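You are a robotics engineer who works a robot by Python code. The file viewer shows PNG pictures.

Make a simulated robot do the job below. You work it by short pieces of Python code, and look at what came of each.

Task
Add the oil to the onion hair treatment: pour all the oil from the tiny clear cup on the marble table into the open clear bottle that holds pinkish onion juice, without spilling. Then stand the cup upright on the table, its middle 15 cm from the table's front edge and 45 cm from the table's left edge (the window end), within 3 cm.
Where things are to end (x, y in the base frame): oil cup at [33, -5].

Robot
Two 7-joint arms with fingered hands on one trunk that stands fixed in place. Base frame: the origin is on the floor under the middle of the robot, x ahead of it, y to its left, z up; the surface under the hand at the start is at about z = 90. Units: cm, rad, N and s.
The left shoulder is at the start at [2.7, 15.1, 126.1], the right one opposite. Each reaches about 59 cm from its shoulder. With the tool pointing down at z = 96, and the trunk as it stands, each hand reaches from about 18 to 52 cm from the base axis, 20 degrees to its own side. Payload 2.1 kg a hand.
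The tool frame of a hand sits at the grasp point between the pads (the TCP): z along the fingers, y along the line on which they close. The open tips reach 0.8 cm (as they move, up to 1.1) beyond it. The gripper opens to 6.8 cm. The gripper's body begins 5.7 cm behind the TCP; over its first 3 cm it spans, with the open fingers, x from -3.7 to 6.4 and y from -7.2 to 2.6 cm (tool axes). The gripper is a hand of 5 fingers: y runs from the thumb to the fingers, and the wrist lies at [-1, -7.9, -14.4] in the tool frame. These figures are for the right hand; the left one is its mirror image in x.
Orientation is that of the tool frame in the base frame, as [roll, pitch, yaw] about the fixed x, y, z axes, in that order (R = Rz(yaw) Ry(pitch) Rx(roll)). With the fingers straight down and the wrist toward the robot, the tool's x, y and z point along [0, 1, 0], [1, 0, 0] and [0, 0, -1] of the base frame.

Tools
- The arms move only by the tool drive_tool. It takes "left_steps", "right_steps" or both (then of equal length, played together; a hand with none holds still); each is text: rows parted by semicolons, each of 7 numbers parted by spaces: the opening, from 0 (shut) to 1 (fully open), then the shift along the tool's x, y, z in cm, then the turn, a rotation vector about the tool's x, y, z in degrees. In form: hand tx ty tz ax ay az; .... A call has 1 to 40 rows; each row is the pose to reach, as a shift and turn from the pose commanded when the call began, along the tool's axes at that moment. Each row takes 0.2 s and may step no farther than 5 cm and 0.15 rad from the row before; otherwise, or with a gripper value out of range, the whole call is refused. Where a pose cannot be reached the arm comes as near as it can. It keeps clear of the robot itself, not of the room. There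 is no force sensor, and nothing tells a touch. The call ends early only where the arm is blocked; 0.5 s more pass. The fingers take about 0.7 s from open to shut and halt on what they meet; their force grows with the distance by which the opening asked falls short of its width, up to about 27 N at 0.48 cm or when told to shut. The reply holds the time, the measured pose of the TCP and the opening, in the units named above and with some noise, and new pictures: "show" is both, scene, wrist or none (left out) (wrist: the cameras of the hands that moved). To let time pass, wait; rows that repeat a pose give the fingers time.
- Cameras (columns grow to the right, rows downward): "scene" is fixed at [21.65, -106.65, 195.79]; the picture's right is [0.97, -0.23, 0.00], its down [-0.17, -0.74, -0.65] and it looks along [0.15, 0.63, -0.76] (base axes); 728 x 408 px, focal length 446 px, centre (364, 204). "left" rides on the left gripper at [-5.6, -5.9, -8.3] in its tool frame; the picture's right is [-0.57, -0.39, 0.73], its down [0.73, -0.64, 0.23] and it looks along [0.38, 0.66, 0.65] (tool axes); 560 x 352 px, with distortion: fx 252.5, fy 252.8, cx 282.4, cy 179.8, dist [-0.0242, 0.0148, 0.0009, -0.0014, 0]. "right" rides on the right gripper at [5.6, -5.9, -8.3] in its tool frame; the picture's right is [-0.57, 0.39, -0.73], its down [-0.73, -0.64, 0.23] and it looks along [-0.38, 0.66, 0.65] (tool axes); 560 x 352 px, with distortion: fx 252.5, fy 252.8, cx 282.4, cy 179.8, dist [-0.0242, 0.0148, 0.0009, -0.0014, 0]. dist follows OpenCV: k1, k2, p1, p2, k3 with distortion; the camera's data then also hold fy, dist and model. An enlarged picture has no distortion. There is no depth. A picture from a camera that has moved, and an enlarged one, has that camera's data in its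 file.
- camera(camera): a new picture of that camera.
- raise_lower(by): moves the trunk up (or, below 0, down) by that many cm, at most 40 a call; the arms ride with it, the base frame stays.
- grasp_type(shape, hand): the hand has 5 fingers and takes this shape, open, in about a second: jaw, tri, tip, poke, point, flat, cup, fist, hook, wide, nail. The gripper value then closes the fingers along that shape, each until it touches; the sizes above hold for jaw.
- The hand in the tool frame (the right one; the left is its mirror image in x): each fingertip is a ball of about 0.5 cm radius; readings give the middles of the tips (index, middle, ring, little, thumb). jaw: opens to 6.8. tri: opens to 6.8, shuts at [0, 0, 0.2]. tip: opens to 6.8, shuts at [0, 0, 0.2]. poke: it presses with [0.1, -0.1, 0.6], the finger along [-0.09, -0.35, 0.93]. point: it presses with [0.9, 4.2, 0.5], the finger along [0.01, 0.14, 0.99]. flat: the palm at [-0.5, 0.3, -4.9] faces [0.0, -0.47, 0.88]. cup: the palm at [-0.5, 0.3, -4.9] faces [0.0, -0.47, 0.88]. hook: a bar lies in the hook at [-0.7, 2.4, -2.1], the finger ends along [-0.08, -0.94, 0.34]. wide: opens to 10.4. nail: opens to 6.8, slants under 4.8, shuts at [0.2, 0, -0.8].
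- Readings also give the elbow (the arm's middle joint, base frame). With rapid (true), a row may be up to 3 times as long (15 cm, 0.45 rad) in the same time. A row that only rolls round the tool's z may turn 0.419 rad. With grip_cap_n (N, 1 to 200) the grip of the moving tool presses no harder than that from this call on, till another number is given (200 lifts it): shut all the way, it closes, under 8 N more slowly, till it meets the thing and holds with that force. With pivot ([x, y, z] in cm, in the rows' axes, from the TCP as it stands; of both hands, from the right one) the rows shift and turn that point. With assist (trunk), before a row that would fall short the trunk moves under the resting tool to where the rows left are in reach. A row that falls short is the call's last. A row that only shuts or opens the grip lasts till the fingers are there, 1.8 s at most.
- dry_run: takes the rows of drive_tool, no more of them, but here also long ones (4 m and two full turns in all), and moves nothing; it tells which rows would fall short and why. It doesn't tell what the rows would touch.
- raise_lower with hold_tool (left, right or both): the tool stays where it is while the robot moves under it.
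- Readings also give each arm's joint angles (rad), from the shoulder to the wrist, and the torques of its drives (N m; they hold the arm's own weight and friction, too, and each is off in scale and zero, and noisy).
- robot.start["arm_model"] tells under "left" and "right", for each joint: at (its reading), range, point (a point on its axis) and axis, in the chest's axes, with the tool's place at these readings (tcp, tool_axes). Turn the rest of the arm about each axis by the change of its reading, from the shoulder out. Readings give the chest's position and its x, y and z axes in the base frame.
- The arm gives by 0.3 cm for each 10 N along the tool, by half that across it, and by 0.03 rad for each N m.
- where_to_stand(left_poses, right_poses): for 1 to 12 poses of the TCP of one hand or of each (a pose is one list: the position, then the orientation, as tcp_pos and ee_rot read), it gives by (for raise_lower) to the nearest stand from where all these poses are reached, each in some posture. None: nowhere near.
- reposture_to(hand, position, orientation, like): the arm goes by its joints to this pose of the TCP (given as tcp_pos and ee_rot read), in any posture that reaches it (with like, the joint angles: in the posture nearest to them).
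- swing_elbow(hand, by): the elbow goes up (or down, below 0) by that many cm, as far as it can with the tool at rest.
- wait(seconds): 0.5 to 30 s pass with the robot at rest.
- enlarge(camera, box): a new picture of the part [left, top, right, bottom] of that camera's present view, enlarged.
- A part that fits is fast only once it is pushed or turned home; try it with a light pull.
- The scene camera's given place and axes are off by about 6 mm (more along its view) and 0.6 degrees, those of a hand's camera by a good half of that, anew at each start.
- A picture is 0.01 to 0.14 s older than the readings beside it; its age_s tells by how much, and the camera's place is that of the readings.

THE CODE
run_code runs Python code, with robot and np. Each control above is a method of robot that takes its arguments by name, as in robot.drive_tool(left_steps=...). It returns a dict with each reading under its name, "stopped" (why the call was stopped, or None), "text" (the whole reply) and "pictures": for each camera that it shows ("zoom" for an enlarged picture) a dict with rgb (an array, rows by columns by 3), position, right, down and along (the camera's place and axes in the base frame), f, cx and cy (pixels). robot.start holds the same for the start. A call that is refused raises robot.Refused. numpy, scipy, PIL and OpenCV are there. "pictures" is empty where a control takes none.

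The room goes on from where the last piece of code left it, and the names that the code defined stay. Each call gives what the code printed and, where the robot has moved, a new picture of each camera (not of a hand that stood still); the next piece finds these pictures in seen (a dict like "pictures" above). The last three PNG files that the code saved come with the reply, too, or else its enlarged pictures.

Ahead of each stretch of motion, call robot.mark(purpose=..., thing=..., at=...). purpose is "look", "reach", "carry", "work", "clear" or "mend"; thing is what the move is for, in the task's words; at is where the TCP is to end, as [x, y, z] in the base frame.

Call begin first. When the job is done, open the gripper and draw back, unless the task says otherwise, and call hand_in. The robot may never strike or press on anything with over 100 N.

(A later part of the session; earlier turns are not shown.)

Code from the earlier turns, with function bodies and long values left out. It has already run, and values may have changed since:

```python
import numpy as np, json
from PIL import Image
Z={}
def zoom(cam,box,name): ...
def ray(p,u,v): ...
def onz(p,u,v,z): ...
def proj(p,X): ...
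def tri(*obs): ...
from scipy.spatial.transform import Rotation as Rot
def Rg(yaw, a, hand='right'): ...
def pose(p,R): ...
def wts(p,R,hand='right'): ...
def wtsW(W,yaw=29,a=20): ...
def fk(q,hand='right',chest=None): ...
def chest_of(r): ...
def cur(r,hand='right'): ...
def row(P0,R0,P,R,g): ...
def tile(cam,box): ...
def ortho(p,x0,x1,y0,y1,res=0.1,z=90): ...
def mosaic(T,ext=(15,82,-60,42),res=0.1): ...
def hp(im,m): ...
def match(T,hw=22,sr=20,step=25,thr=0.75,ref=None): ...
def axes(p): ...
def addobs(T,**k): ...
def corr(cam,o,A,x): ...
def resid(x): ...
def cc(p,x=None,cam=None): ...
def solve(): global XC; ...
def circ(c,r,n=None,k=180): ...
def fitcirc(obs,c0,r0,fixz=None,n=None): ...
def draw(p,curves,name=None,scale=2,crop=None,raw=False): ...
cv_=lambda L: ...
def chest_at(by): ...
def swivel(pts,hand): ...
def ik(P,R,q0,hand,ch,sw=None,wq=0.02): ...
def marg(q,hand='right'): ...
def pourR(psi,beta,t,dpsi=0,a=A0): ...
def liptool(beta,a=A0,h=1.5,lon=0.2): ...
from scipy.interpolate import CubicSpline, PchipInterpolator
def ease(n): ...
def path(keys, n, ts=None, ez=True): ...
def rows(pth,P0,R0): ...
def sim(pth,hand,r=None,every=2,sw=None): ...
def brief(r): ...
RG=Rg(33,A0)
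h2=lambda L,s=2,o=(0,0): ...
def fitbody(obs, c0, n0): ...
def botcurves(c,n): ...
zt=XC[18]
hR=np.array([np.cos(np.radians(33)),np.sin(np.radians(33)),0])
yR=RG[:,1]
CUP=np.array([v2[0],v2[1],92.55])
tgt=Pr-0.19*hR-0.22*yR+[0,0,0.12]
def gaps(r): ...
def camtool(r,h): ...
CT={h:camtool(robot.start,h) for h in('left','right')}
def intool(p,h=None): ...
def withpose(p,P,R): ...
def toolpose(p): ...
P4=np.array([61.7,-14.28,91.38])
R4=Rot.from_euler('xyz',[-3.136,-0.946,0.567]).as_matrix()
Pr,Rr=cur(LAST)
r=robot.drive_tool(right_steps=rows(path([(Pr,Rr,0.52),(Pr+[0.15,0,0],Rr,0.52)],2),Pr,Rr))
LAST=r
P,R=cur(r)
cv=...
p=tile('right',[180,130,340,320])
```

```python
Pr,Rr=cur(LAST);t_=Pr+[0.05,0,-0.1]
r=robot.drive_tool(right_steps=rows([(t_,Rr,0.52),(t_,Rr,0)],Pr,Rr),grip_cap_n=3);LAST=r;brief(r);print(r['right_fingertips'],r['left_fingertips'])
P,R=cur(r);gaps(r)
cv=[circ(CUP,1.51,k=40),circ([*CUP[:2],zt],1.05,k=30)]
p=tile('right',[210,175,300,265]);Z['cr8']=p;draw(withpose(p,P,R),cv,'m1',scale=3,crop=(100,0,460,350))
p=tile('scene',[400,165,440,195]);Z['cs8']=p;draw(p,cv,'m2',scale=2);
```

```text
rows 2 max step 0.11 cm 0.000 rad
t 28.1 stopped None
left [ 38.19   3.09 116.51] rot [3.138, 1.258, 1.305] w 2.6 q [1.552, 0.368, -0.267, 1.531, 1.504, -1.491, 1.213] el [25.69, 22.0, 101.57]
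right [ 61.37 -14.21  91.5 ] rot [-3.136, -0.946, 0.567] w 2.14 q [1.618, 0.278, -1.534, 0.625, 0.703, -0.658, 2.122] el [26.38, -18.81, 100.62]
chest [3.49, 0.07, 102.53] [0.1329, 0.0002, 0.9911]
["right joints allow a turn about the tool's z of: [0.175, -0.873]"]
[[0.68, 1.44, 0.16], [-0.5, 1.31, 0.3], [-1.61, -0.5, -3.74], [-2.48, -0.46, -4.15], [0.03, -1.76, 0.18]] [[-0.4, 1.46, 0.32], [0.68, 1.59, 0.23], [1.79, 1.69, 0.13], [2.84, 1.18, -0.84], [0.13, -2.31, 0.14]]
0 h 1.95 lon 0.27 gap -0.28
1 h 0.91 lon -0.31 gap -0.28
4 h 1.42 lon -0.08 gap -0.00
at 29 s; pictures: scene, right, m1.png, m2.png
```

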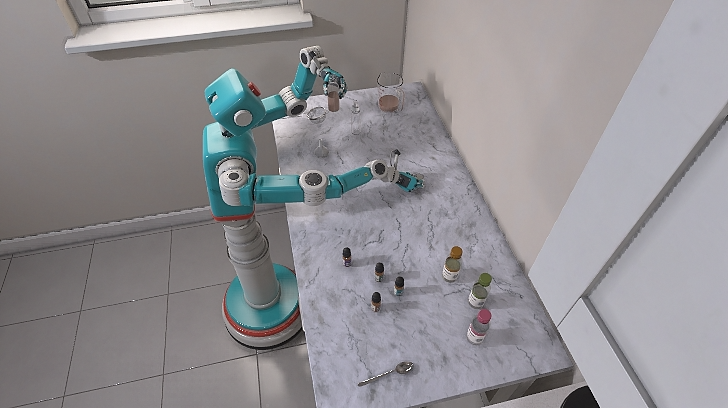

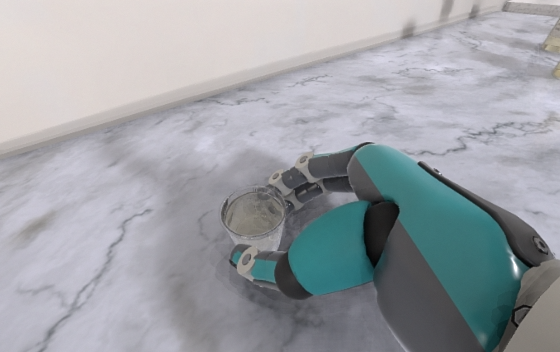

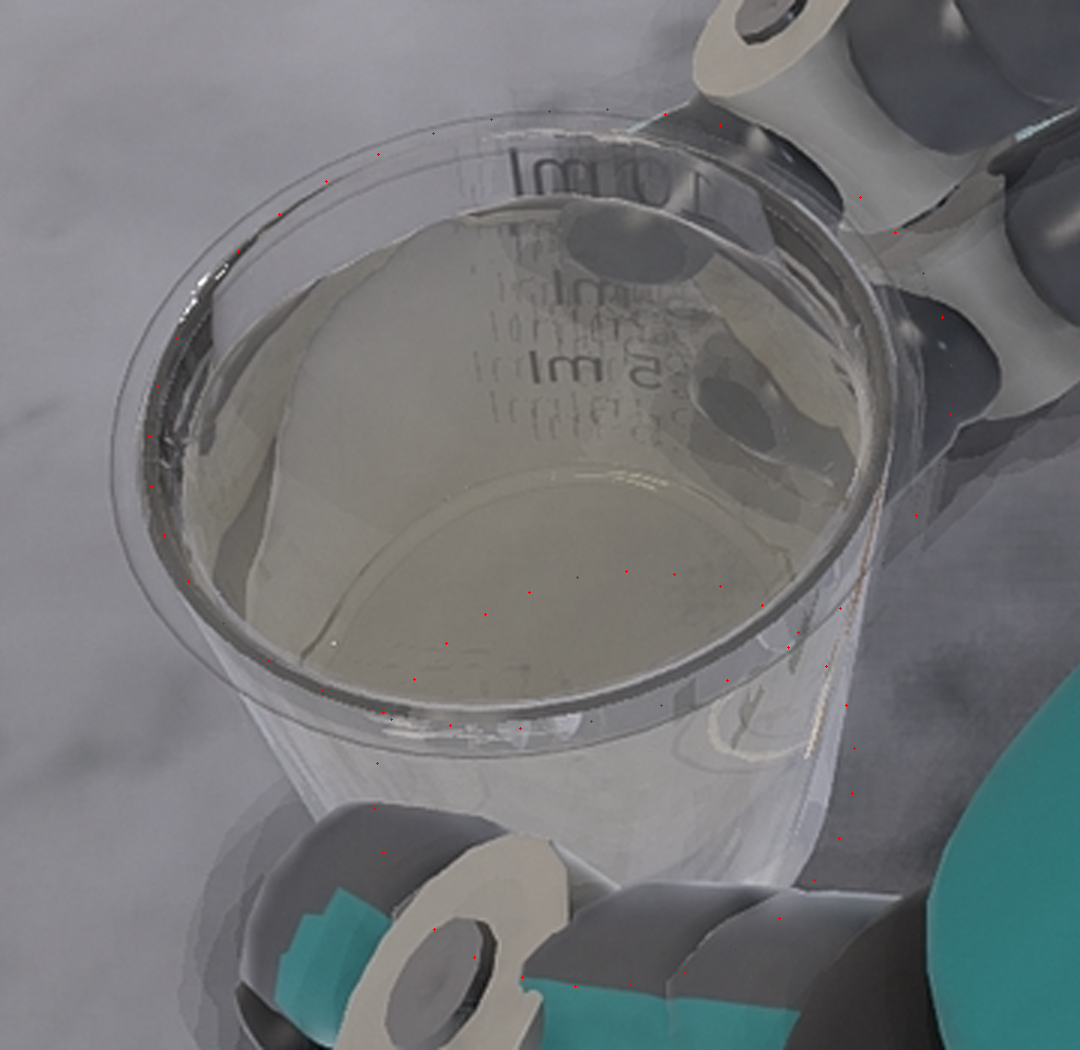

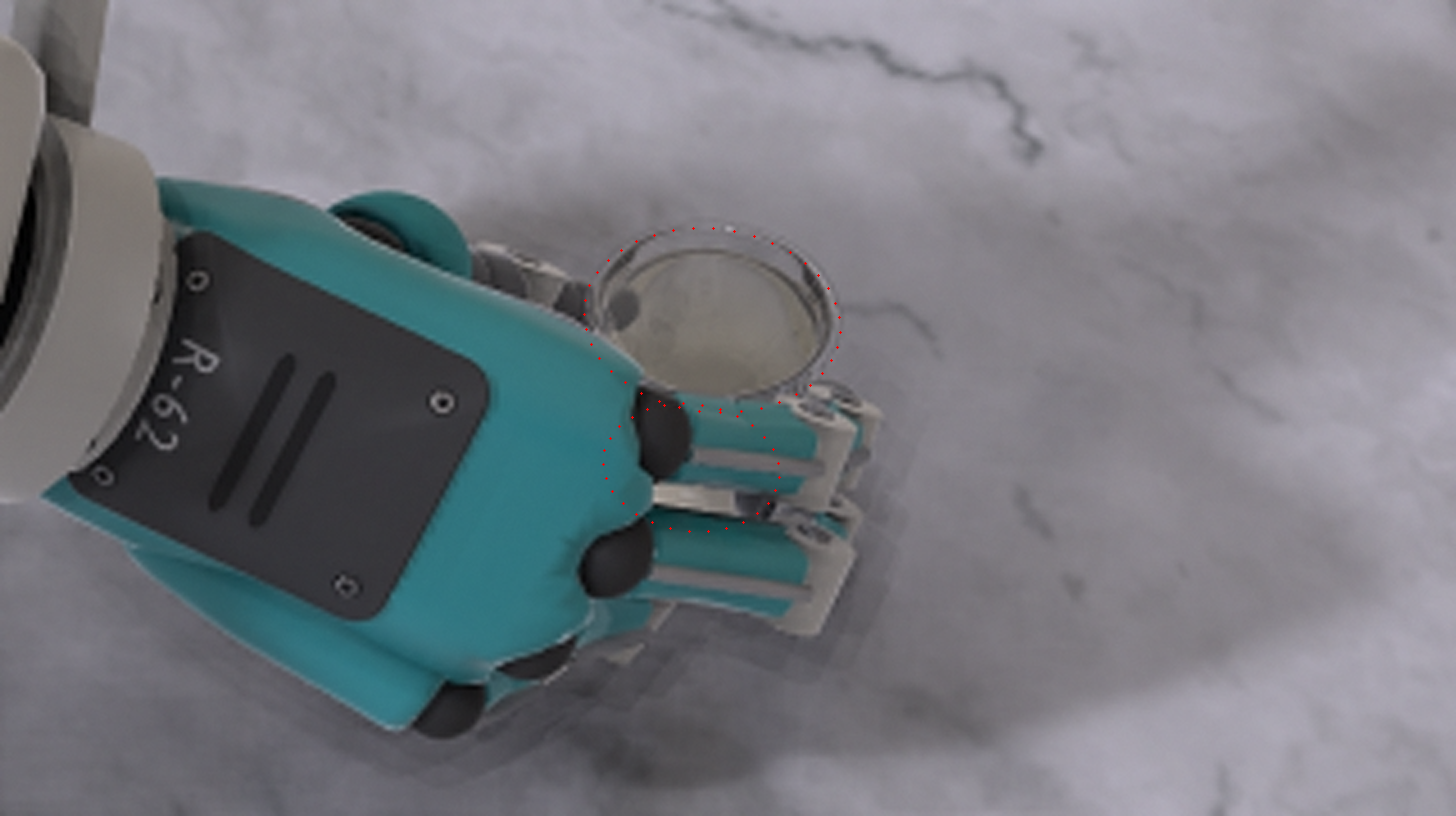

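```python
Pr,Rr=cur(LAST)
obs=[(withpose(Z['cr8'],Pr,Rr),0.03,1.51,h2([(109,475),(921,400),(590,109),(470,758),(230,235),(400,145),(800,180),(800,640),(640,735),(240,690),(150,595)],3,(100,0))),
     (Z['cs8'],0.03,1.51,h2([(714,225),(839,315),(600,265),(800,252),(810,378),(585,315)]))]
c,n,e=fitbody(obs,CUP,[0,0,1]);print(c,n,e,'tilt',np.degrees(np.arccos(n[2])))
CB=(Rr.T@(c-Pr),Rr.T@n);print(CB);GRm=(Pr.copy(),Rr.copy())
robot.mark(purpose='carry',thing='oil cup',at=[60.9,-14.2,94.5])
r=robot.drive_tool(right_steps=rows(path([(Pr,Rr,0),(Pr+[-0.4,0,3],Rr,0)],7),Pr,Rr));LAST=r;brief(r);print(r['right_fingertips'])
P,R=cur(r)
def cupcurves(c,n): return [circ(c-0.03*n,1.51,n,40),circ(c-2.5*n,1.05,n,30)]
cv=cupcurves(P+R@CB[0],R@CB[1])
p=tile('right',[210,175,300,265]);Z['cr9']=p;draw(withpose(p,P,R),cv,'m1',scale=3,crop=(100,0,460,350))
p=tile('scene',[400,160,440,195]);Z['cs9']=p;draw(p,cv,'m2',scale=2);
```

```text
[ 61.6  -13.91  92.52] [-0.04  0.02  1.  ] 0.027856202004176978 tilt 2.609320173249781
(array([ 1.04, -0.13, -0.31]), array([ 0.8 , -0.04, -0.6 ]))
rows 7 max step 0.59 cm 0.000 rad
t 30.6 stopped None
left [ 38.19   3.08 116.51] rot [3.138, 1.258, 1.305] w 2.56 q [1.552, 0.368, -0.267, 1.531, 1.504, -1.491, 1.213] el [25.69, 22.0, 101.57]
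right [ 60.87 -14.16  94.58] rot [-3.136, -0.945, 0.565] w 2.14 q [1.679, 0.339, -1.506, 0.752, 0.721, -0.763, 2.101] el [26.39, -19.61, 102.0]
chest [3.49, 0.06, 102.53] [0.1329, 0.0001, 0.9911]
["right joints allow a turn about the tool's z of: [0.175, -1.222]"]
[[0.68, 1.44, 0.16], [-0.55, 1.34, 0.21], [-1.51, -0.37, -4.06], [-2.33, -0.45, -4.39], [0.17, -1.73, 0.21]]
at 31 s; pictures: scene, right, m1.png, m2.png
```

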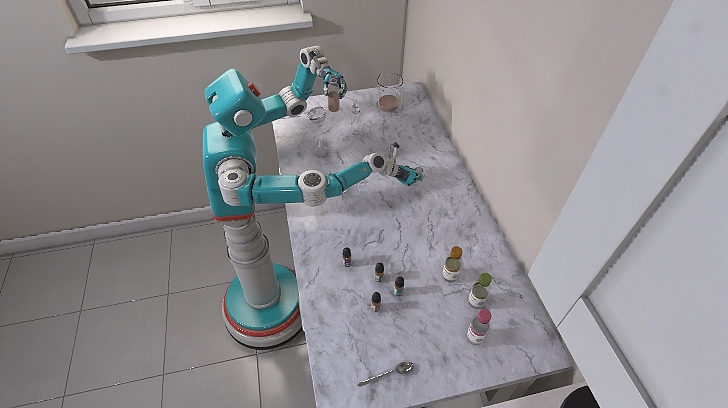

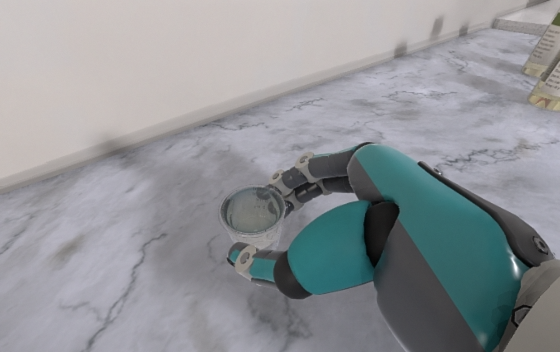

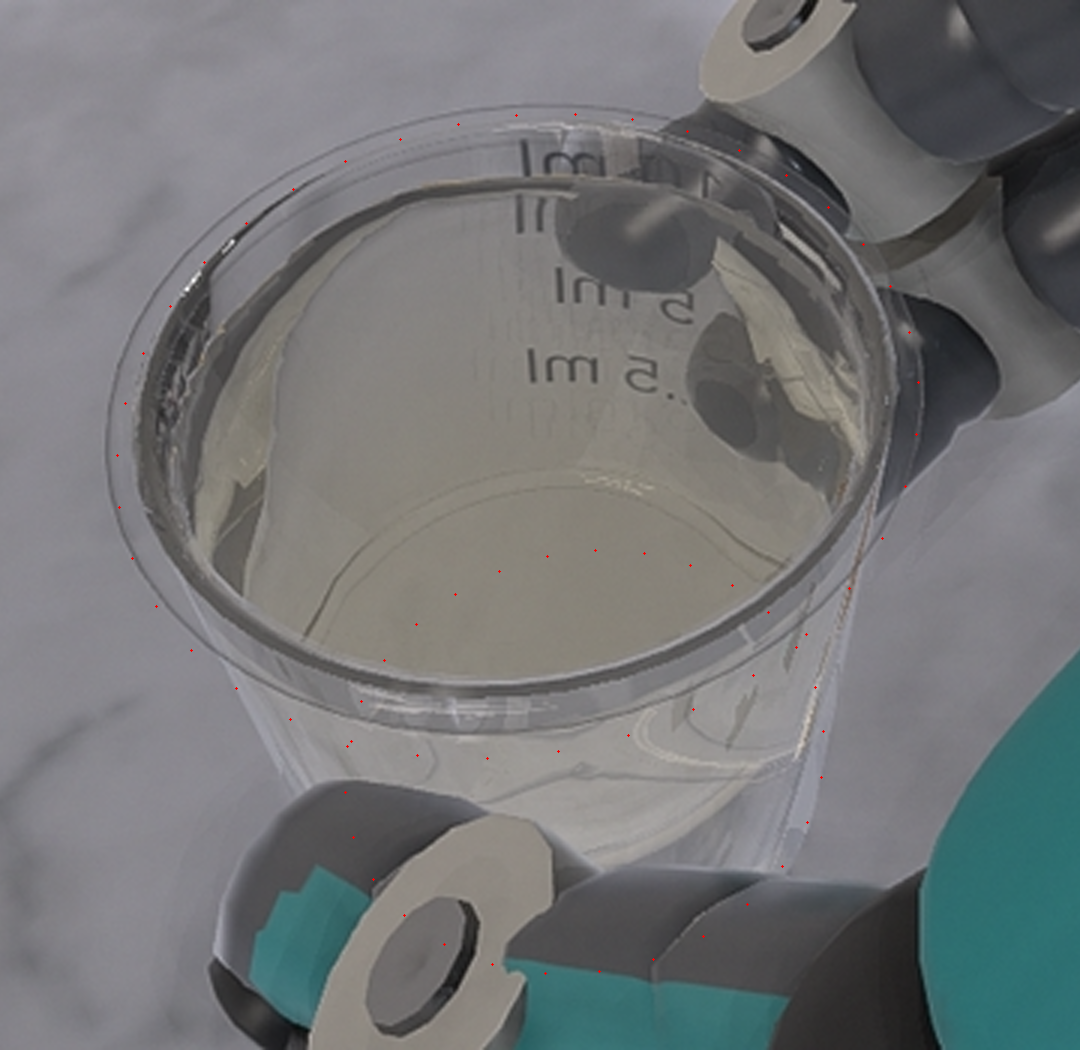

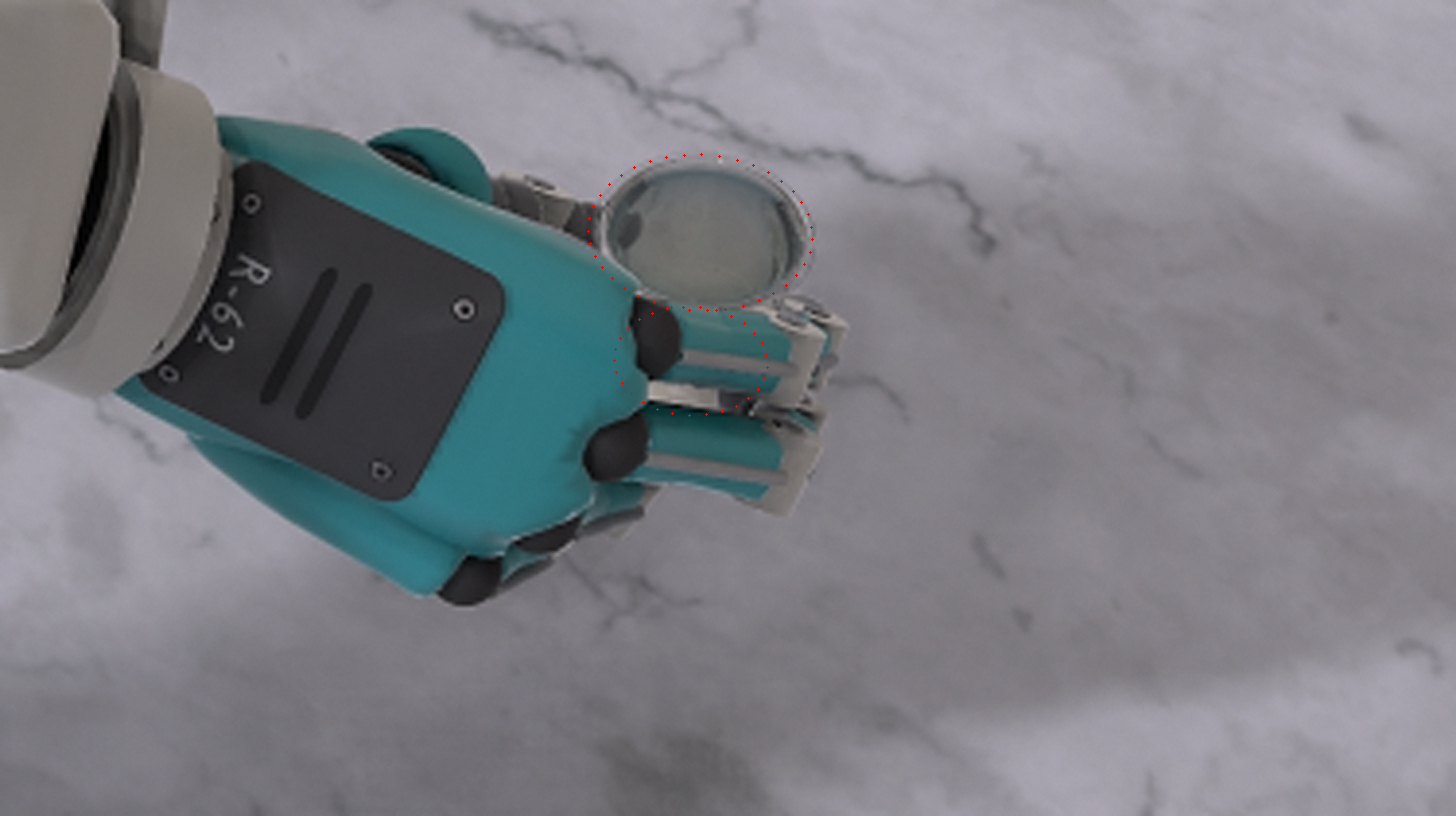

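```python
Pr,Rr=cur(LAST);RC=Rr.copy()
def yawed(R,d): return Rot.from_euler('z',d,degrees=True).as_matrix()@R
pr=path([(Pr,Rr,0),(np.array([58.5,-14,99.5]),yawed(Rr,4),0),(np.array([53.5,-13.5,103.]),yawed(Rr,14),0)],10)
robot.mark(purpose='carry',thing='oil cup',at=[53.5,-13.5,103])
r=robot.drive_tool(right_steps=rows(pr,Pr,Rr));LAST=r;brief(r)
if r['stopped'] is None and r['right_elbow'][2]>98:
    robot.mark(purpose='carry',thing='oil cup',at=[53.5,-13.5,121])
    r=robot.raise_lower(by=18,hold_tool='left');LAST=r;brief(r)
print(r['right_fingertips'],r['left_fingertips'])
P,R=cur(r);cv=cupcurves(P+R@CB[0],R@CB[1])
p=tile('right',[210,175,300,265]);Z['cr10']=p;draw(withpose(p,P,R),cv,'m1',scale=3,crop=(100,0,460,350))
Z['bl4']=tile('left',[200,70,440,330])
Image.fromarray(np.hstack([draw(Z[k],[],scale=2,crop=(130,0,430,350)) for k in('bl3','bl4')])).save('m2.png')
```

```text
rows 10 max step 1.48 cm 0.045 rad
t 34.2 stopped None
left [ 38.13   3.07 116.27] rot [-3.14, 1.256, 1.31] w 2.57 q [1.562, 0.367, -0.267, 1.522, 1.504, -1.492, 1.213] el [25.69, 22.0, 101.57]
right [ 53.51 -13.41 102.96] rot [-3.13, -0.946, 0.813] w 2.14 q [1.881, 0.735, -1.457, 1.428, 0.976, -0.963, 1.946] el [22.36, -27.62, 105.7]
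chest [3.39, -0.06, 102.32] [0.1339, -0.0002, 0.991]
["right joints allow a turn about the tool's z of: [1.047, -1.745]"]
t 37.6 stopped None
left [ 38.11   2.98 116.41] rot [3.138, 1.258, 1.305] w 2.51 q [0.798, 0.422, -0.236, 1.763, 1.459, -1.234, 0.843] el [18.72, 23.19, 107.33]
right [ 53.55 -13.55 120.96] rot [-3.13, -0.941, 0.812] w 2.14 q [1.401, 0.473, -0.688, 1.262, 0.632, -1.208, 1.545] el [23.04, -23.56, 117.79]
chest [1.74, -0.01, 120.22] [0.0537, 0.0, 0.9986]
[[0.68, 1.44, 0.16], [-0.55, 1.34, 0.21], [-1.51, -0.37, -4.06], [-2.33, -0.45, -4.39], [0.17, -1.73, 0.21]] [[-0.31, 1.43, 0.32], [0.73, 1.72, 0.25], [1.87, 1.67, 0.05], [2.84, 1.18, -0.84], [0.04, -2.19, 0.17]]
at 38 s; pictures: scene, right, m1.png, m2.png
```

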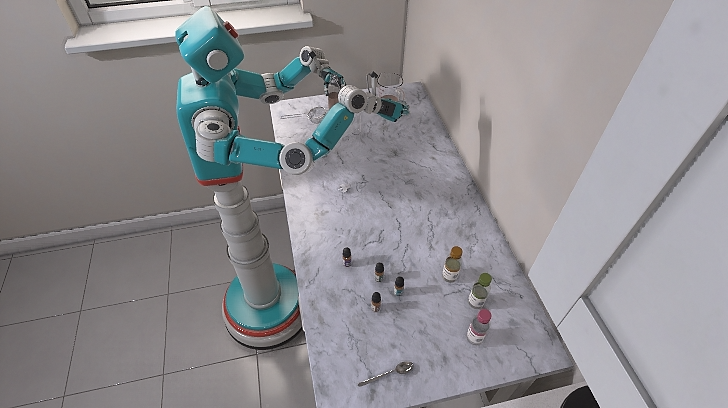

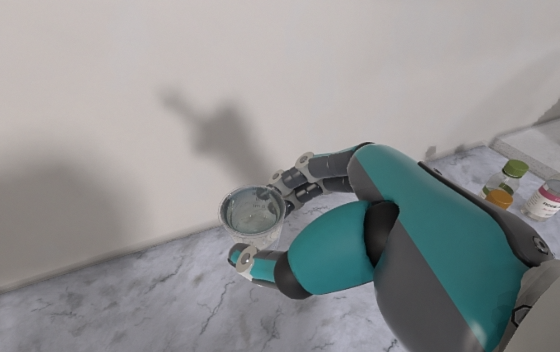

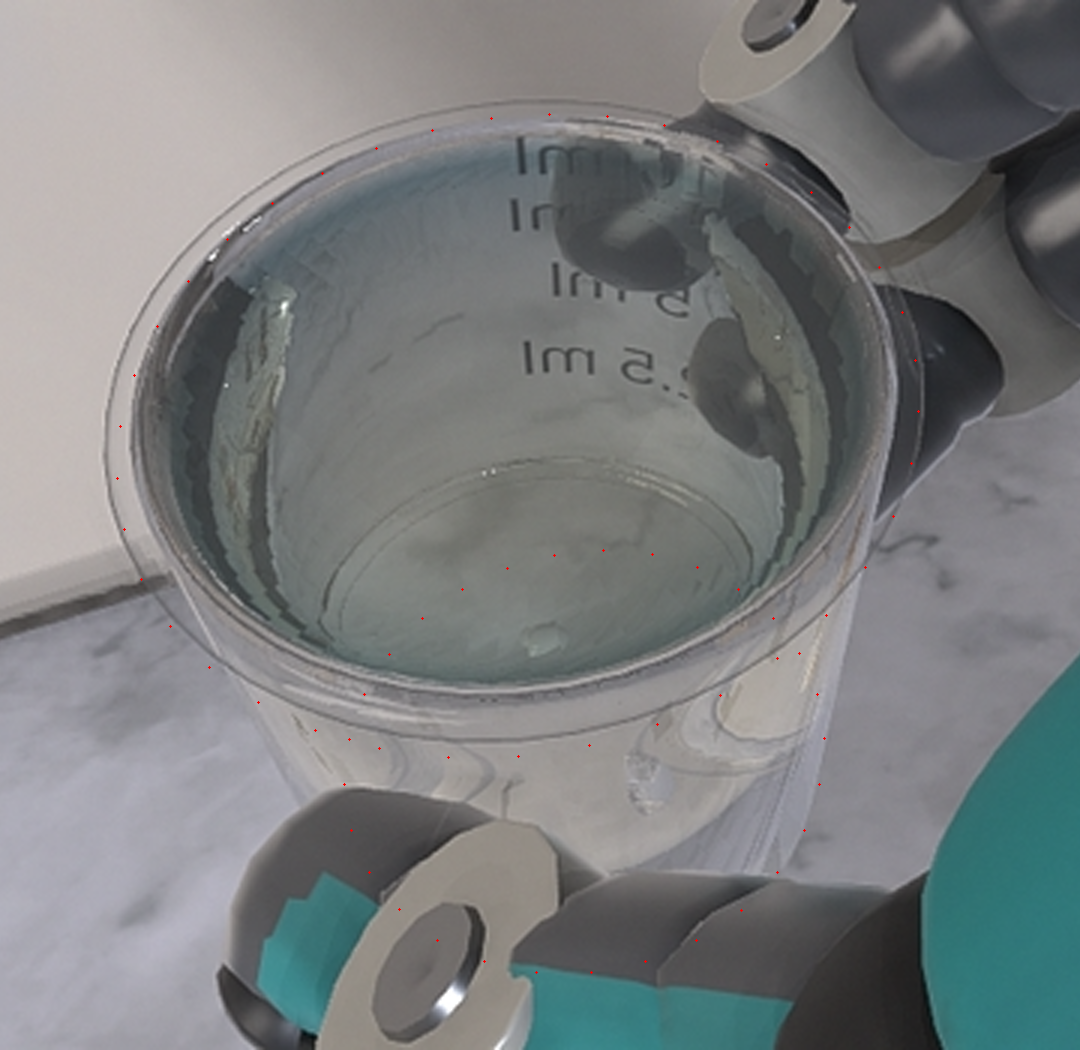

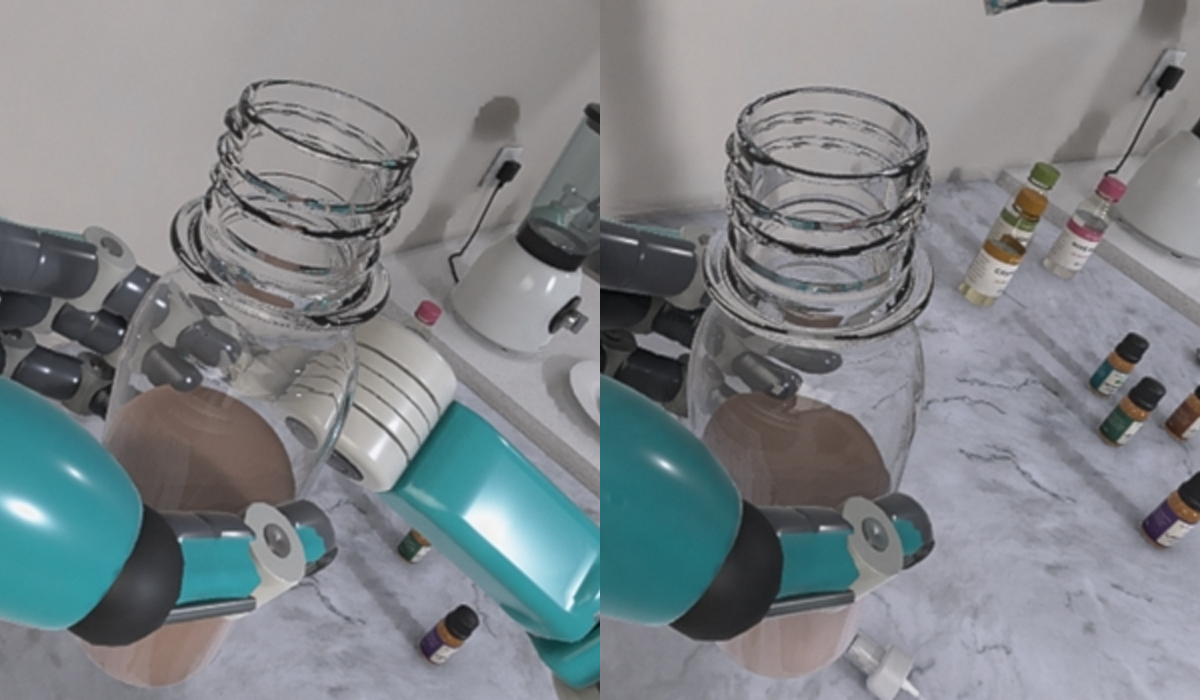

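```python
Z['bl4']=tile('left',[200,70,440,330]);Z['bs4']=tile('scene',[305,55,365,115])
draw(Z['bl4'],[],'m1',scale=3,crop=(130,0,430,350));draw(Z['bs4'],[],'m2',scale=3,crop=(200,0,520,408))
Pl,Rl=cur(LAST,'left');print(proj(cc(seen['right'],cam='right'),Pl));print(LAST['left_fingertips'])
```

```text
[[-1.90e+10  3.44e+10]]
[[-0.31, 1.43, 0.32], [0.73, 1.72, 0.25], [1.87, 1.67, 0.05], [2.84, 1.18, -0.84], [0.04, -2.19, 0.17]]
at 38 s; pictures: m1.png, m2.png
```

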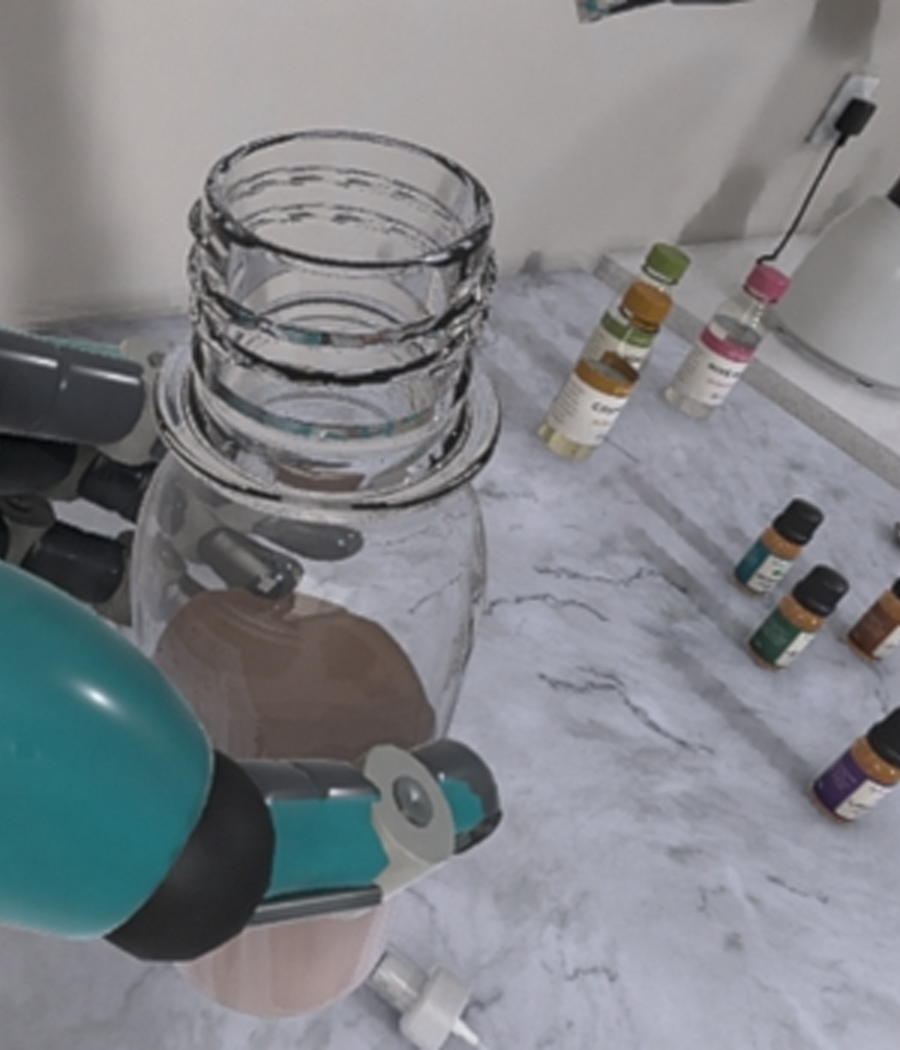

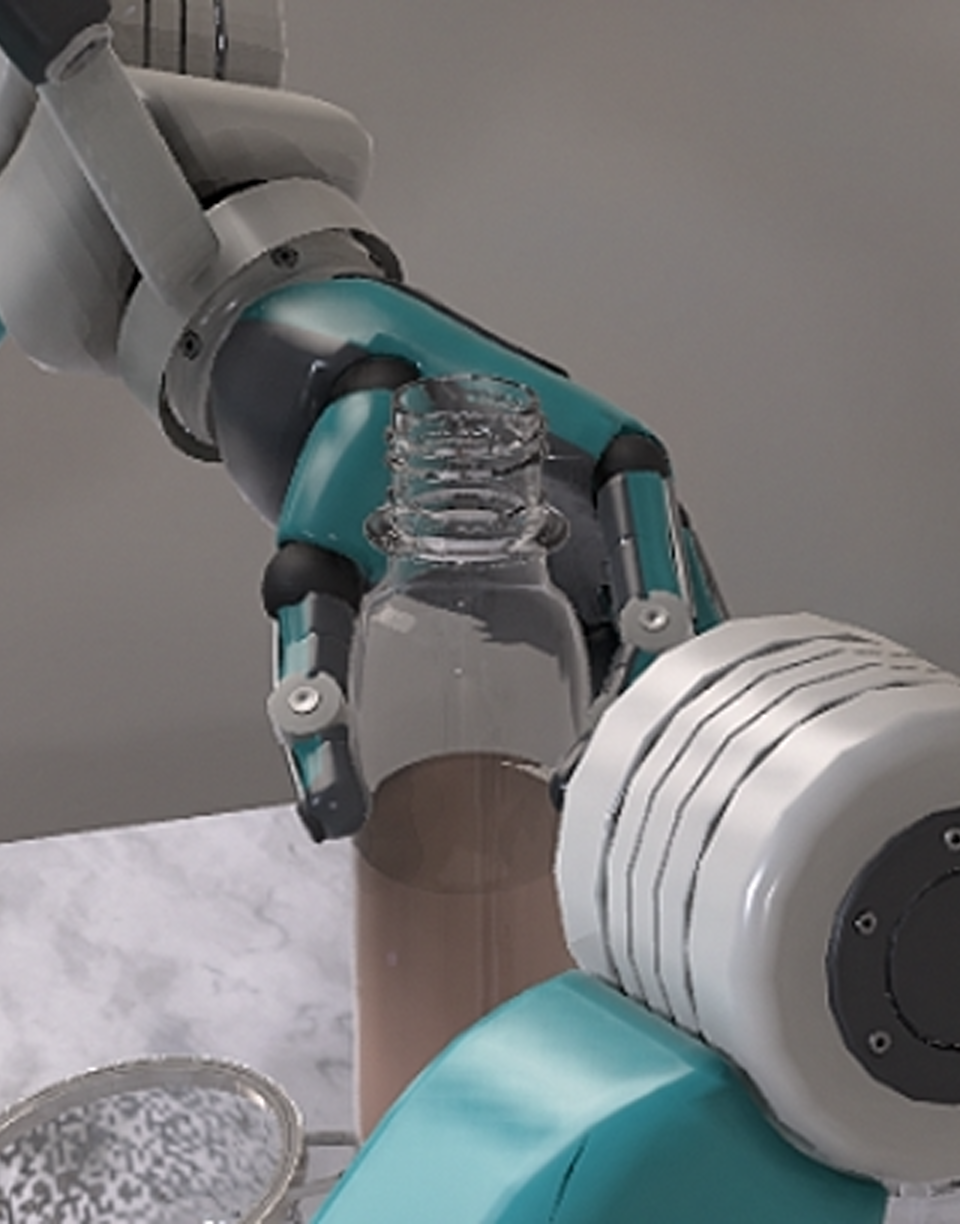

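```python
CT['left']=(np.array([-5.63,-5.99,-8.3]),CT['left'][1])
def fitbot(pl_,mouth,bottom,extra,c0,n0):
    return fitbody([(pl_,0,1.08,mouth),(pl_,11.15,1.72,bottom)]+extra,c0,n0)
mo=h2([(204,188),(494,222),(335,129),(360,265),(245,145),(450,160),(450,262),(255,243)],3,(130,0));bo=h2([(285,1018),(210,993),(350,990)],3,(130,0))
ex=[(Z['bs4'],0,1.08,h2([(392,402),(541,400),(467,374),(467,425)],3,(200,0)))]
for nm,pp in (('pic pose',Z['bl4']),('reading pose',withpose(Z['bl4'],Pl,Rl))):
  for ex_ in (ex,[]):
    c,n,e=fitbot(pp,mo,bo,ex_,Pl+[0,1.5,5.3],[0.05,0.2,1]);print(nm,len(ex_),c,n,'%.3f'%e,'tilt %.1f'%np.degrees(np.arccos(n[2])),'tool',Rl.T@(c-Pl),Rl.T@n)
c,n,e=fitbot(Z['bl4'],mo,bo,ex,Pl+[0,1.5,5.3],[0.05,0.2,1]);MB=(Rl.T@(c-Pl),Rl.T@n)
Image.fromarray(np.hstack([draw(Z['bl4'],botcurves(c,n),scale=2,crop=(130,0,430,350)),draw(Z['bs4'],botcurves(c,n),scale=2,crop=(200,50,520,400))])).save('m1.png')
ch=chest_of(LAST)
for chz in (0,10):
 chh=ch if chz==0 else chest_at(4)
 for beta in (30,):
  for psi in (100,115,130):
   for k in (0,0.2,0.4):
     q=np.array([0.3,0.8,-0.8,1.9,0.4,-0.7,1.5]);log=[]
     for t in range(0,126,25):
        R=pourR(psi,beta,t,k*t);P=np.array([22,-11,102.5])-R@liptool(beta)
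        q,e,pts=ik(P,R,q,'right',chh,-40);log.append((q,e,pts,P+R@[5.6,-5.9,-8.3]))
     print(chz,psi,k,'err %.2f'%max(l[1] for l in log),'marg',np.min([marg(l[0]) for l in log],0),'j6',np.array([l[0][5] for l in log]),'wr',log[2][2][5],log[-1][2][5],'cam',log[2][3],log[-1][3])
```

```text
pic pose 1 [ 38.54   4.88 121.55] [0.08 0.25 0.96] 0.046 tilt 15.2 tool [-4.29 -0.07 -3.44] [-0.84  0.02 -0.55]
pic pose 0 [ 38.61   4.83 121.52] [0.09 0.25 0.97] 0.032 tilt 15.2 tool [-4.27  0.01 -3.39] [-0.84  0.02 -0.55]
reading pose 1 [ 38.5    4.76 121.64] [0.1  0.24 0.97] 0.050 tilt 15.0 tool [-4.42 -0.08 -3.34] [-0.84  0.03 -0.54]
reading pose 0 [ 38.4    4.9  121.72] [0.09 0.25 0.96] 0.032 tilt 15.3 tool [-4.46 -0.22 -3.47] [-0.84  0.02 -0.55]
0 100 0 err 6.84 marg [0.44 0.76 0.   0.   0.76 0.34 1.79] j6 [-0.24 -0.35 -0.32 -0.33 -1.14 -1.67] wr [ 15.68 -23.27 110.45] [  5.66 -11.07 102.9 ] cam [ 13.26 -11.35 109.13] [11.69 -9.48 99.05]
0 100 0.2 err 4.85 marg [0.23 0.77 0.   0.   0.   1.63 0.7 ] j6 [-0.24 -0.38 -0.3  -0.31 -0.03 -0.25] wr [ 16.33 -23.49 111.56] [  7.74 -19.1  103.41] cam [ 13.45 -12.86 109.13] [ 12.02 -13.98  99.05]
0 100 0.4 err 2.46 marg [0.79 0.78 0.   0.   0.76 1.38 1.9 ] j6 [-0.24 -0.38 -0.33 -0.11  0.26  0.63] wr [ 16.91 -23.43 112.45] [ 11.89 -24.09 105.52] cam [ 13.91 -14.32 109.13] [ 14.21 -17.92  99.05]
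0 115 0 err 4.85 marg [0.23 0.76 2.24 0.   1.17 0.74 1.78] j6 [-1.27 -1.17 -1.04 -0.74  0.26  0.21] wr [ 16.62 -23.46 112.01] [  6.53 -16.17 102.66] cam [ 13.65 -13.6  109.13] [ 11.65 -12.2   99.05]
0 115 0.2 err 2.44 marg [0.38 0.67 2.2  0.   0.92 0.74 0.51] j6 [-1.27 -1.21 -1.11 -0.92 -0.77 -0.81] wr [ 17.18 -23.3  112.82] [  9.83 -22.21 105.26] cam [ 14.23 -15.01 109.13] [ 13.13 -16.46  99.05]
0 115 0.4 err 0.00 marg [0.65 0.91 2.17 0.   0.69 0.74 0.56] j6 [-1.27 -1.25 -1.17 -1.05 -1.02 -1.19] wr [ 18.85 -23.69 113.05] [ 15.59 -26.25 105.46] cam [ 15.04 -16.3  109.13] [ 16.27 -19.7   99.05]
0 130 0 err 3.12 marg [0.3  0.63 2.21 0.   0.89 0.59 0.32] j6 [-1.42 -1.29 -1.14 -0.92 -0.69 -0.63] wr [ 17.75 -23.36 113.05] [  8.42 -20.36 103.97] cam [ 14.6  -15.67 109.13] [ 12.32 -14.84  99.05]
0 130 0.2 err 0.07 marg [0.53 0.81 2.16 0.   0.78 0.59 0.56] j6 [-1.42 -1.33 -1.21 -1.05 -0.96 -1.04] wr [ 19.97 -23.91 113.05] [ 13.04 -24.9  105.46] cam [ 15.53 -16.89 109.13] [ 14.85 -18.57  99.05]
0 130 0.4 err 0.00 marg [0.85 1.04 2.27 0.17 0.58 0.59 0.55] j6 [-1.42 -1.38 -1.29 -1.21 -1.22 -1.39] wr [ 22.24 -24.07 113.05] [ 19.76 -27.38 105.46] cam [ 16.65 -17.92 109.13] [ 18.72 -20.89  99.05]
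10 100 0 err 0.12 marg [0.3  0.47 0.7  0.06 0.   0.41 0.  ] j6 [ 0.61  0.87  0.66  0.45  0.06 -1.6 ] wr [ 12.14 -19.58 113.06] [  5.47 -11.64 105.47] cam [ 13.26 -11.35 109.13] [11.69 -9.48 99.05]
10 100 0.2 err 0.07 marg [0.38 0.9  2.26 0.12 0.   1.14 0.  ] j6 [ 0.61  0.87  0.7   0.44 -0.01 -0.45] wr [ 13.78 -21.16 113.06] [  7.3  -18.52 105.47] cam [ 13.45 -12.86 109.13] [ 12.02 -13.98  99.05]
10 100 0.4 err 0.07 marg [0.5  0.72 2.39 0.22 0.9  0.93 0.  ] j6 [0.61 0.93 0.82 0.7  0.76 1.08] wr [ 15.67 -22.43 113.06] [ 11.87 -24.07 105.47] cam [ 13.91 -14.32 109.13] [ 14.21 -17.92  99.05]
10 115 0 err 0.00 marg [0.35 0.87 2.21 0.12 1.23 0.83 1.48] j6 [-1.17 -0.99 -0.76 -0.44 -0.02  0.46] wr [ 14.7  -21.84 113.05] [  6.2  -15.89 105.46] cam [ 13.65 -13.6  109.13] [ 11.65 -12.2   99.05]
10 115 0.2 err 0.00 marg [0.45 0.65 2.41 0.22 1.23 0.83 1.75] j6 [-1.17 -1.05 -0.89 -0.7   0.64  0.9 ] wr [ 16.69 -22.95 113.05] [  9.75 -22.11 105.47] cam [ 14.23 -15.01 109.13] [ 13.13 -16.46  99.05]
10 115 0.4 err 0.00 marg [0.65 0.83 2.41 0.35 0.72 0.69 0.15] j6 [-1.17 -1.11 -1.01 -0.94 -1.03 -1.31] wr [ 18.85 -23.69 113.05] [ 15.59 -26.24 105.46] cam [ 15.04 -16.3  109.13] [ 16.27 -19.7   99.05]
10 130 0 err 0.00 marg [0.39 0.63 2.41 0.22 1.15 0.65 1.75] j6 [-1.36 -1.16 -0.95 -0.7   0.52  0.68] wr [ 17.75 -23.36 113.05] [  8.01 -19.82 105.46] cam [ 14.6  -15.67 109.13] [ 12.32 -14.84  99.05]
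10 130 0.2 err 0.00 marg [0.6  0.75 2.39 0.35 0.74 0.65 0.11] j6 [-1.36 -1.22 -1.07 -0.94 -0.95 -1.16] wr [ 19.96 -23.91 113.05] [ 13.04 -24.9  105.46] cam [ 15.53 -16.89 109.13] [ 14.85 -18.57  99.05]
10 130 0.4 err 0.00 marg [0.84 0.93 2.41 0.49 0.7  0.47 0.17] j6 [-1.36 -1.28 -1.19 -1.16 -1.27 -1.54] wr [ 22.24 -24.07 113.05] [ 19.75 -27.38 105.46] cam [ 16.65 -17.92 109.13] [ 18.72 -20.89  99.05]
at 38 s; pictures: m1.png
```

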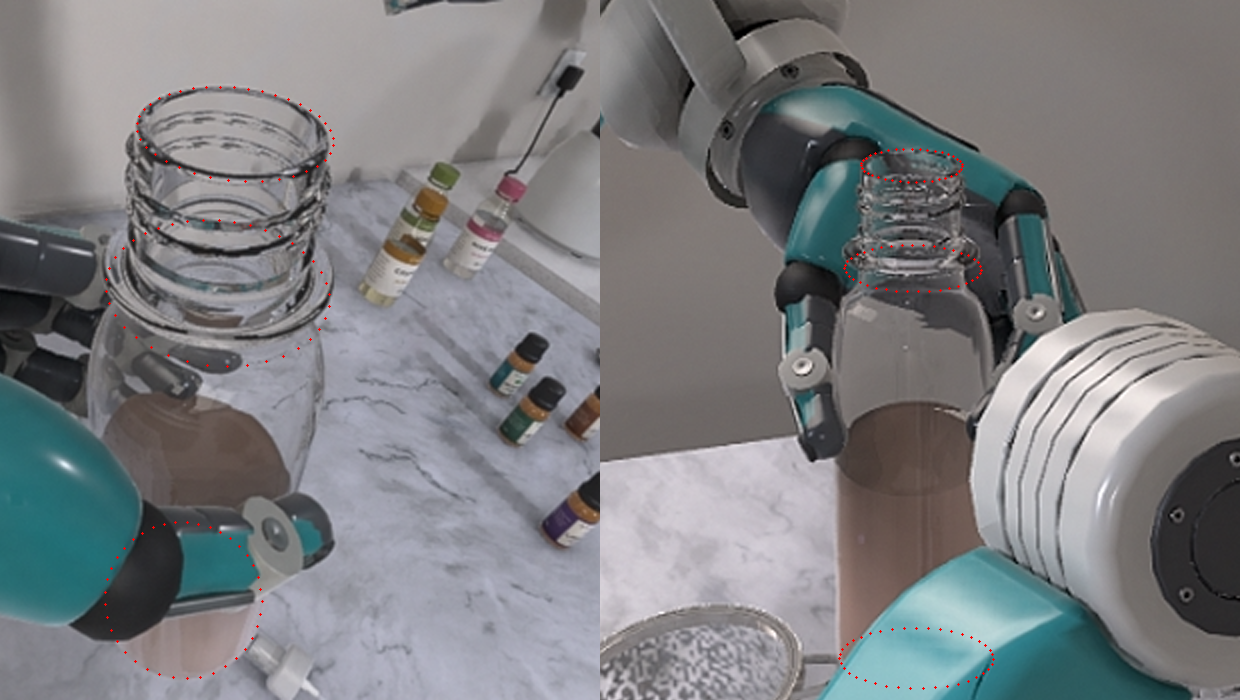

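```python
Pr,Rr=cur(LAST);Pl,Rl=cur(LAST,'left')
rimpts=h2([(104,455),(923,395),(540,100),(470,740),(200,262),(350,145),(780,170),(870,560),(700,692),(250,690),(130,560)],3,(100,0))
c,n,e=fitbody([(withpose(Z['cr10'],Pr,Rr),0.03,1.51,rimpts)],Pr+Rr@CB[0],[0,0,1]);print('cup',c,n,e,Rr.T@(c-Pr),Rr.T@n)
CB=(Rr.T@(c-Pr),Rr.T@np.array([0,0,1.]))
MB=(np.array([-4.36,-0.1,-3.42]),np.array([-0.84,0.02,-0.545])/np.linalg.norm([-0.84,0.02,-0.545]))
baseT=MB[0]-11.33*MB[1];print('base in tool',baseT)
# allow for 1.5 deg more creep about the pinch line
Rc=Rot.from_rotvec([0,-np.radians(1.5),0]).as_matrix();piv=np.array([0.3,0,-0.3])
nT=Rc@MB[1];bT=piv+Rc@(baseT-piv);print(nT,bT)
def align(R,nT):
    v=R@nT;ax=np.cross(v,[0,0,1.]);return Rot.from_rotvec(ax/np.linalg.norm(ax)*np.arccos(v[2])).as_matrix()@R
RL2=align(Rl,nT);SP=np.array([41,-1,zt]);PL2=SP-RL2@bT+[0,0,-0.05];print(PL2,RL2@nT)
PSI=100;BETA=30;KY=0.1
def liptool2():
    u=CB[1];f=np.array([0,0,1.])-u*u[2];f/=np.linalg.norm(f);s_=np.cross(u,f)
    return CB[0]+1.51*(f*np.cos(np.radians(BETA))+s_*np.sin(np.radians(BETA)))
hd=np.degrees(np.arctan2(Rr[1,2],Rr[0,2]));RUP=yawed(Rr,PSI-hd);LIP=liptool2();print('lip',LIP,RUP@(LIP-CB[0]))
def hgt(t): return float(PchipInterpolator([0,15,25,35,45,60,80,130],[3.2,2.2,1.5,1.05,0.8,0.55,0.5,0.5])(t))
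def pourpose(t,M,s=-0.3,lat=0,dh=0):
    l=np.radians(PSI+BETA);ax=np.array([-np.sin(l),np.cos(l),0])
    R=yawed(Rot.from_rotvec(ax*np.radians(t)).as_matrix()@RUP,KY*t);l+=np.radians(KY*t)
    L=np.array(M)+s*np.array([np.cos(l),np.sin(l),0])+lat*np.array([-np.sin(l),np.cos(l),0])+[0,0,hgt(t)+dh]
    return L-R@LIP,R
M=SP+[0,0,11.33];Pp,Rp=pourpose(0,M,dh=0.6)
N=22
pl=path([(Pl,Rl,0),(PL2+[0,0,3],RL2,0),(PL2+[0,0,0.5],RL2,0),(PL2,RL2,0)],19,ts=[0,0.72,0.9,1]);pl+= [pl[-1]]*(N-19)
pr=path([(Pr,Rr,0),(np.array([47.5,-8.5,113.]),yawed(Rr,32),0),(Pp,Rp,0)],N)
sim(pl,'left',every=5);sim(pr+[(*pourpose(t,M),0) for t in range(8,125,8)],'right',every=3)
sl,sr=rows(pl,Pl,Rl),rows(pr,Pr,Rr);print(robot.dry_run(left_steps=sl,right_steps=sr)['text'])
full=pr[1::2]+[(*pourpose(t,M),0) for t in range(8,125,8)];fl_=pl[1::2]+[pl[-1]]*15
print(robot.dry_run(left_steps=rows(fl_,Pl,Rl),right_steps=rows(full,Pr,Rr))['text'])
for (a,Ra,_),(b,Rb,_) in list(zip(pl,pr))[8::2]:
    m_=a+Ra@MB[0];cb=b+Rb@(CB[0]-2.55*CB[1]);print('%.1f %.1f'%(np.linalg.norm((m_-cb)[:2]),cb[2]-m_[2]),end=' | ')
```

```text
cup [ 53.62 -13.19 122.15] [-0.01 -0.01  1.  ] 0.03185507202246038 [ 1.14 -0.2  -0.45] [ 0.8  -0.01 -0.6 ]
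base in tool [ 5.14 -0.33  2.75]
[-0.82  0.02 -0.57] [ 5.06 -0.33  2.87]
[41.07 -1.54 95.76] [-0. -0.  1.]
lip [ 1.91 -0.96  0.61] [-0.97  1.16  0.  ]
4 [ 39.42   0.98 110.4 ] q [ 0.73  0.35 -0.33  1.63  1.37 -1.14  0.65] e 0.00 el [ 18.21  21.94 105.52] wr [ 35.3   16.24 114.92] sw -63
9 [ 40.85  -1.2  102.19] q [ 0.68  0.26 -0.44  1.41  1.28 -1.01  0.39] e 0.00 el [ 17.68  19.82 104.23] wr [ 36.49  13.37 108.45] sw -62
14 [41.07 -1.54 96.65] q [ 0.64  0.21 -0.47  1.23  1.28 -0.92  0.18] e 0.00 el [ 17.18  18.69 103.51] wr [ 36.55  12.56 103.82] sw -63
19 [41.07 -1.54 95.76] q [ 0.64  0.2  -0.47  1.19  1.29 -0.91  0.13] e 0.00 el [ 17.11  18.45 103.4 ] wr [ 36.55  12.56 102.92] sw -64
21 [41.07 -1.54 95.76] q [ 0.64  0.2  -0.47  1.19  1.29 -0.91  0.13] e 0.00 el [ 17.11  18.45 103.4 ] wr [ 36.55  12.56 102.92] sw -64
2 [ 52.83 -13.09 120.22] q [ 1.37  0.5  -0.67  1.27  0.71 -1.17  1.47] e 0.00 el [ 23.03 -23.91 117.12] wr [ 39.05 -17.69 127.94] sw -45
5 [ 51.54 -12.13 118.7 ] q [ 1.29  0.54 -0.65  1.35  0.82 -1.13  1.37] e 0.00 el [ 22.35 -24.82 115.83] wr [ 38.45 -18.41 126.43] sw -44
8 [ 49.78 -10.64 116.35] q [ 1.2   0.58 -0.63  1.42  0.96 -1.07  1.24] e 0.00 el [ 21.44 -25.63 114.18] wr [ 37.87 -18.94 124.07] sw -44
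11 [ 47.75  -8.74 113.38] q [ 1.09  0.6  -0.62  1.47  1.11 -1.01  1.06] e 0.00 el [ 20.52 -26.02 112.41] wr [ 37.49 -19.02 121.1 ] sw -43
14 [ 45.69  -6.6  110.04] q [ 0.99  0.59 -0.63  1.5   1.23 -0.96  0.89] e 0.00 el [ 19.69 -25.88 110.62] wr [ 37.14 -18.34 117.76] sw -42
17 [ 43.89  -4.49 106.77] q [ 0.9   0.56 -0.65  1.5   1.31 -0.92  0.73] e 0.00 el [ 19.07 -25.28 109.03] wr [ 36.89 -17.21 114.5 ] sw -42
20 [ 42.65  -2.97 104.43] q [ 0.85  0.53 -0.67  1.48  1.36 -0.9   0.61] e 0.00 el [ 18.71 -24.61 107.97] wr [ 36.73 -16.24 112.15] sw -42
23 [ 42.62  -2.81 102.84] q [ 0.86  0.54 -0.75  1.56  1.15 -0.86  0.57] e 0.00 el [ 18.64 -24.75 107.99] wr [ 35.71 -14.54 112.08] sw -39
26 [ 42.74  -2.79 102.54] q [ 0.86  0.55 -0.83  1.72  0.76 -0.88  0.58] e 0.00 el [ 18.58 -24.82 107.96] wr [ 33.47 -11.84 112.68] sw -37
29 [ 42.59  -2.51 103.03] q [ 0.84  0.54 -0.92  1.86  0.35 -0.94  0.55] e 0.00 el [ 18.35 -24.42 107.39] wr [ 30.72  -9.08 112.33] sw -35
32 [ 42.17  -2.02 103.67] q [ 0.8   0.52 -1.02  1.95 -0.06 -0.95  0.47] e 0.00 el [ 17.79 -23.89 106.39] wr [ 28.01  -6.83 110.51] sw -35
35 [ 41.55  -1.43 104.02] q [ 0.73  0.51 -1.13  1.95 -0.5  -0.9   0.4 ] e 0.00 el [ 16.77 -23.5  105.15] wr [ 25.93  -5.5  107.22] sw -34
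36 [ 41.31  -1.24 104.05] q [ 0.71  0.5  -1.16  1.93 -0.67 -0.86  0.4 ] e 0.00 el [ 16.38 -23.42 104.77] wr [ 25.48  -5.3  105.88] sw -34
rows 22 max step 1.80 cm 0.029 rad
rows 22 max step 1.53 cm 0.059 rad
every row is in reach
left fingertips at the last pose, as now bent (base frame): [[42.2, -2.2, 95.9], [42.7, -1.6, 95.0], [43.0, -0.8, 94.1], [42.8, 0.4, 93.8], [38.9, -1.0, 95.5]]
right fingertips at the last pose, as now bent (base frame): [[43.9, -1.8, 104.3], [43.9, -2.5, 103.3], [42.9, -6.7, 105.0], [42.9, -7.5, 104.5], [40.9, -2.6, 103.9]]
rows 26 max step 3.57 cm 0.058 rad
rows 26 max step 3.04 cm 0.140 rad
every row is in reach
left fingertips at the last pose, as now bent (base frame): [[42.2, -2.2, 95.9], [42.7, -1.6, 95.0], [43.0, -0.8, 94.1], [42.8, 0.4, 93.8], [38.9, -1.0, 95.5]]
right fingertips at the last pose, as now bent (base frame): [[42.1, 0.3, 104.0], [42.2, -0.4, 105.0], [37.9, -1.4, 106.4], [37.6, -1.8, 107.1], [41.1, -2.5, 103.1]]
13.7 5.8 | 11.1 6.8 | 8.9 7.0 | 6.9 6.5 | 4.9 4.9 | 3.3 3.2 | 2.1 1.8 |
at 38 s; pictures: scene
```

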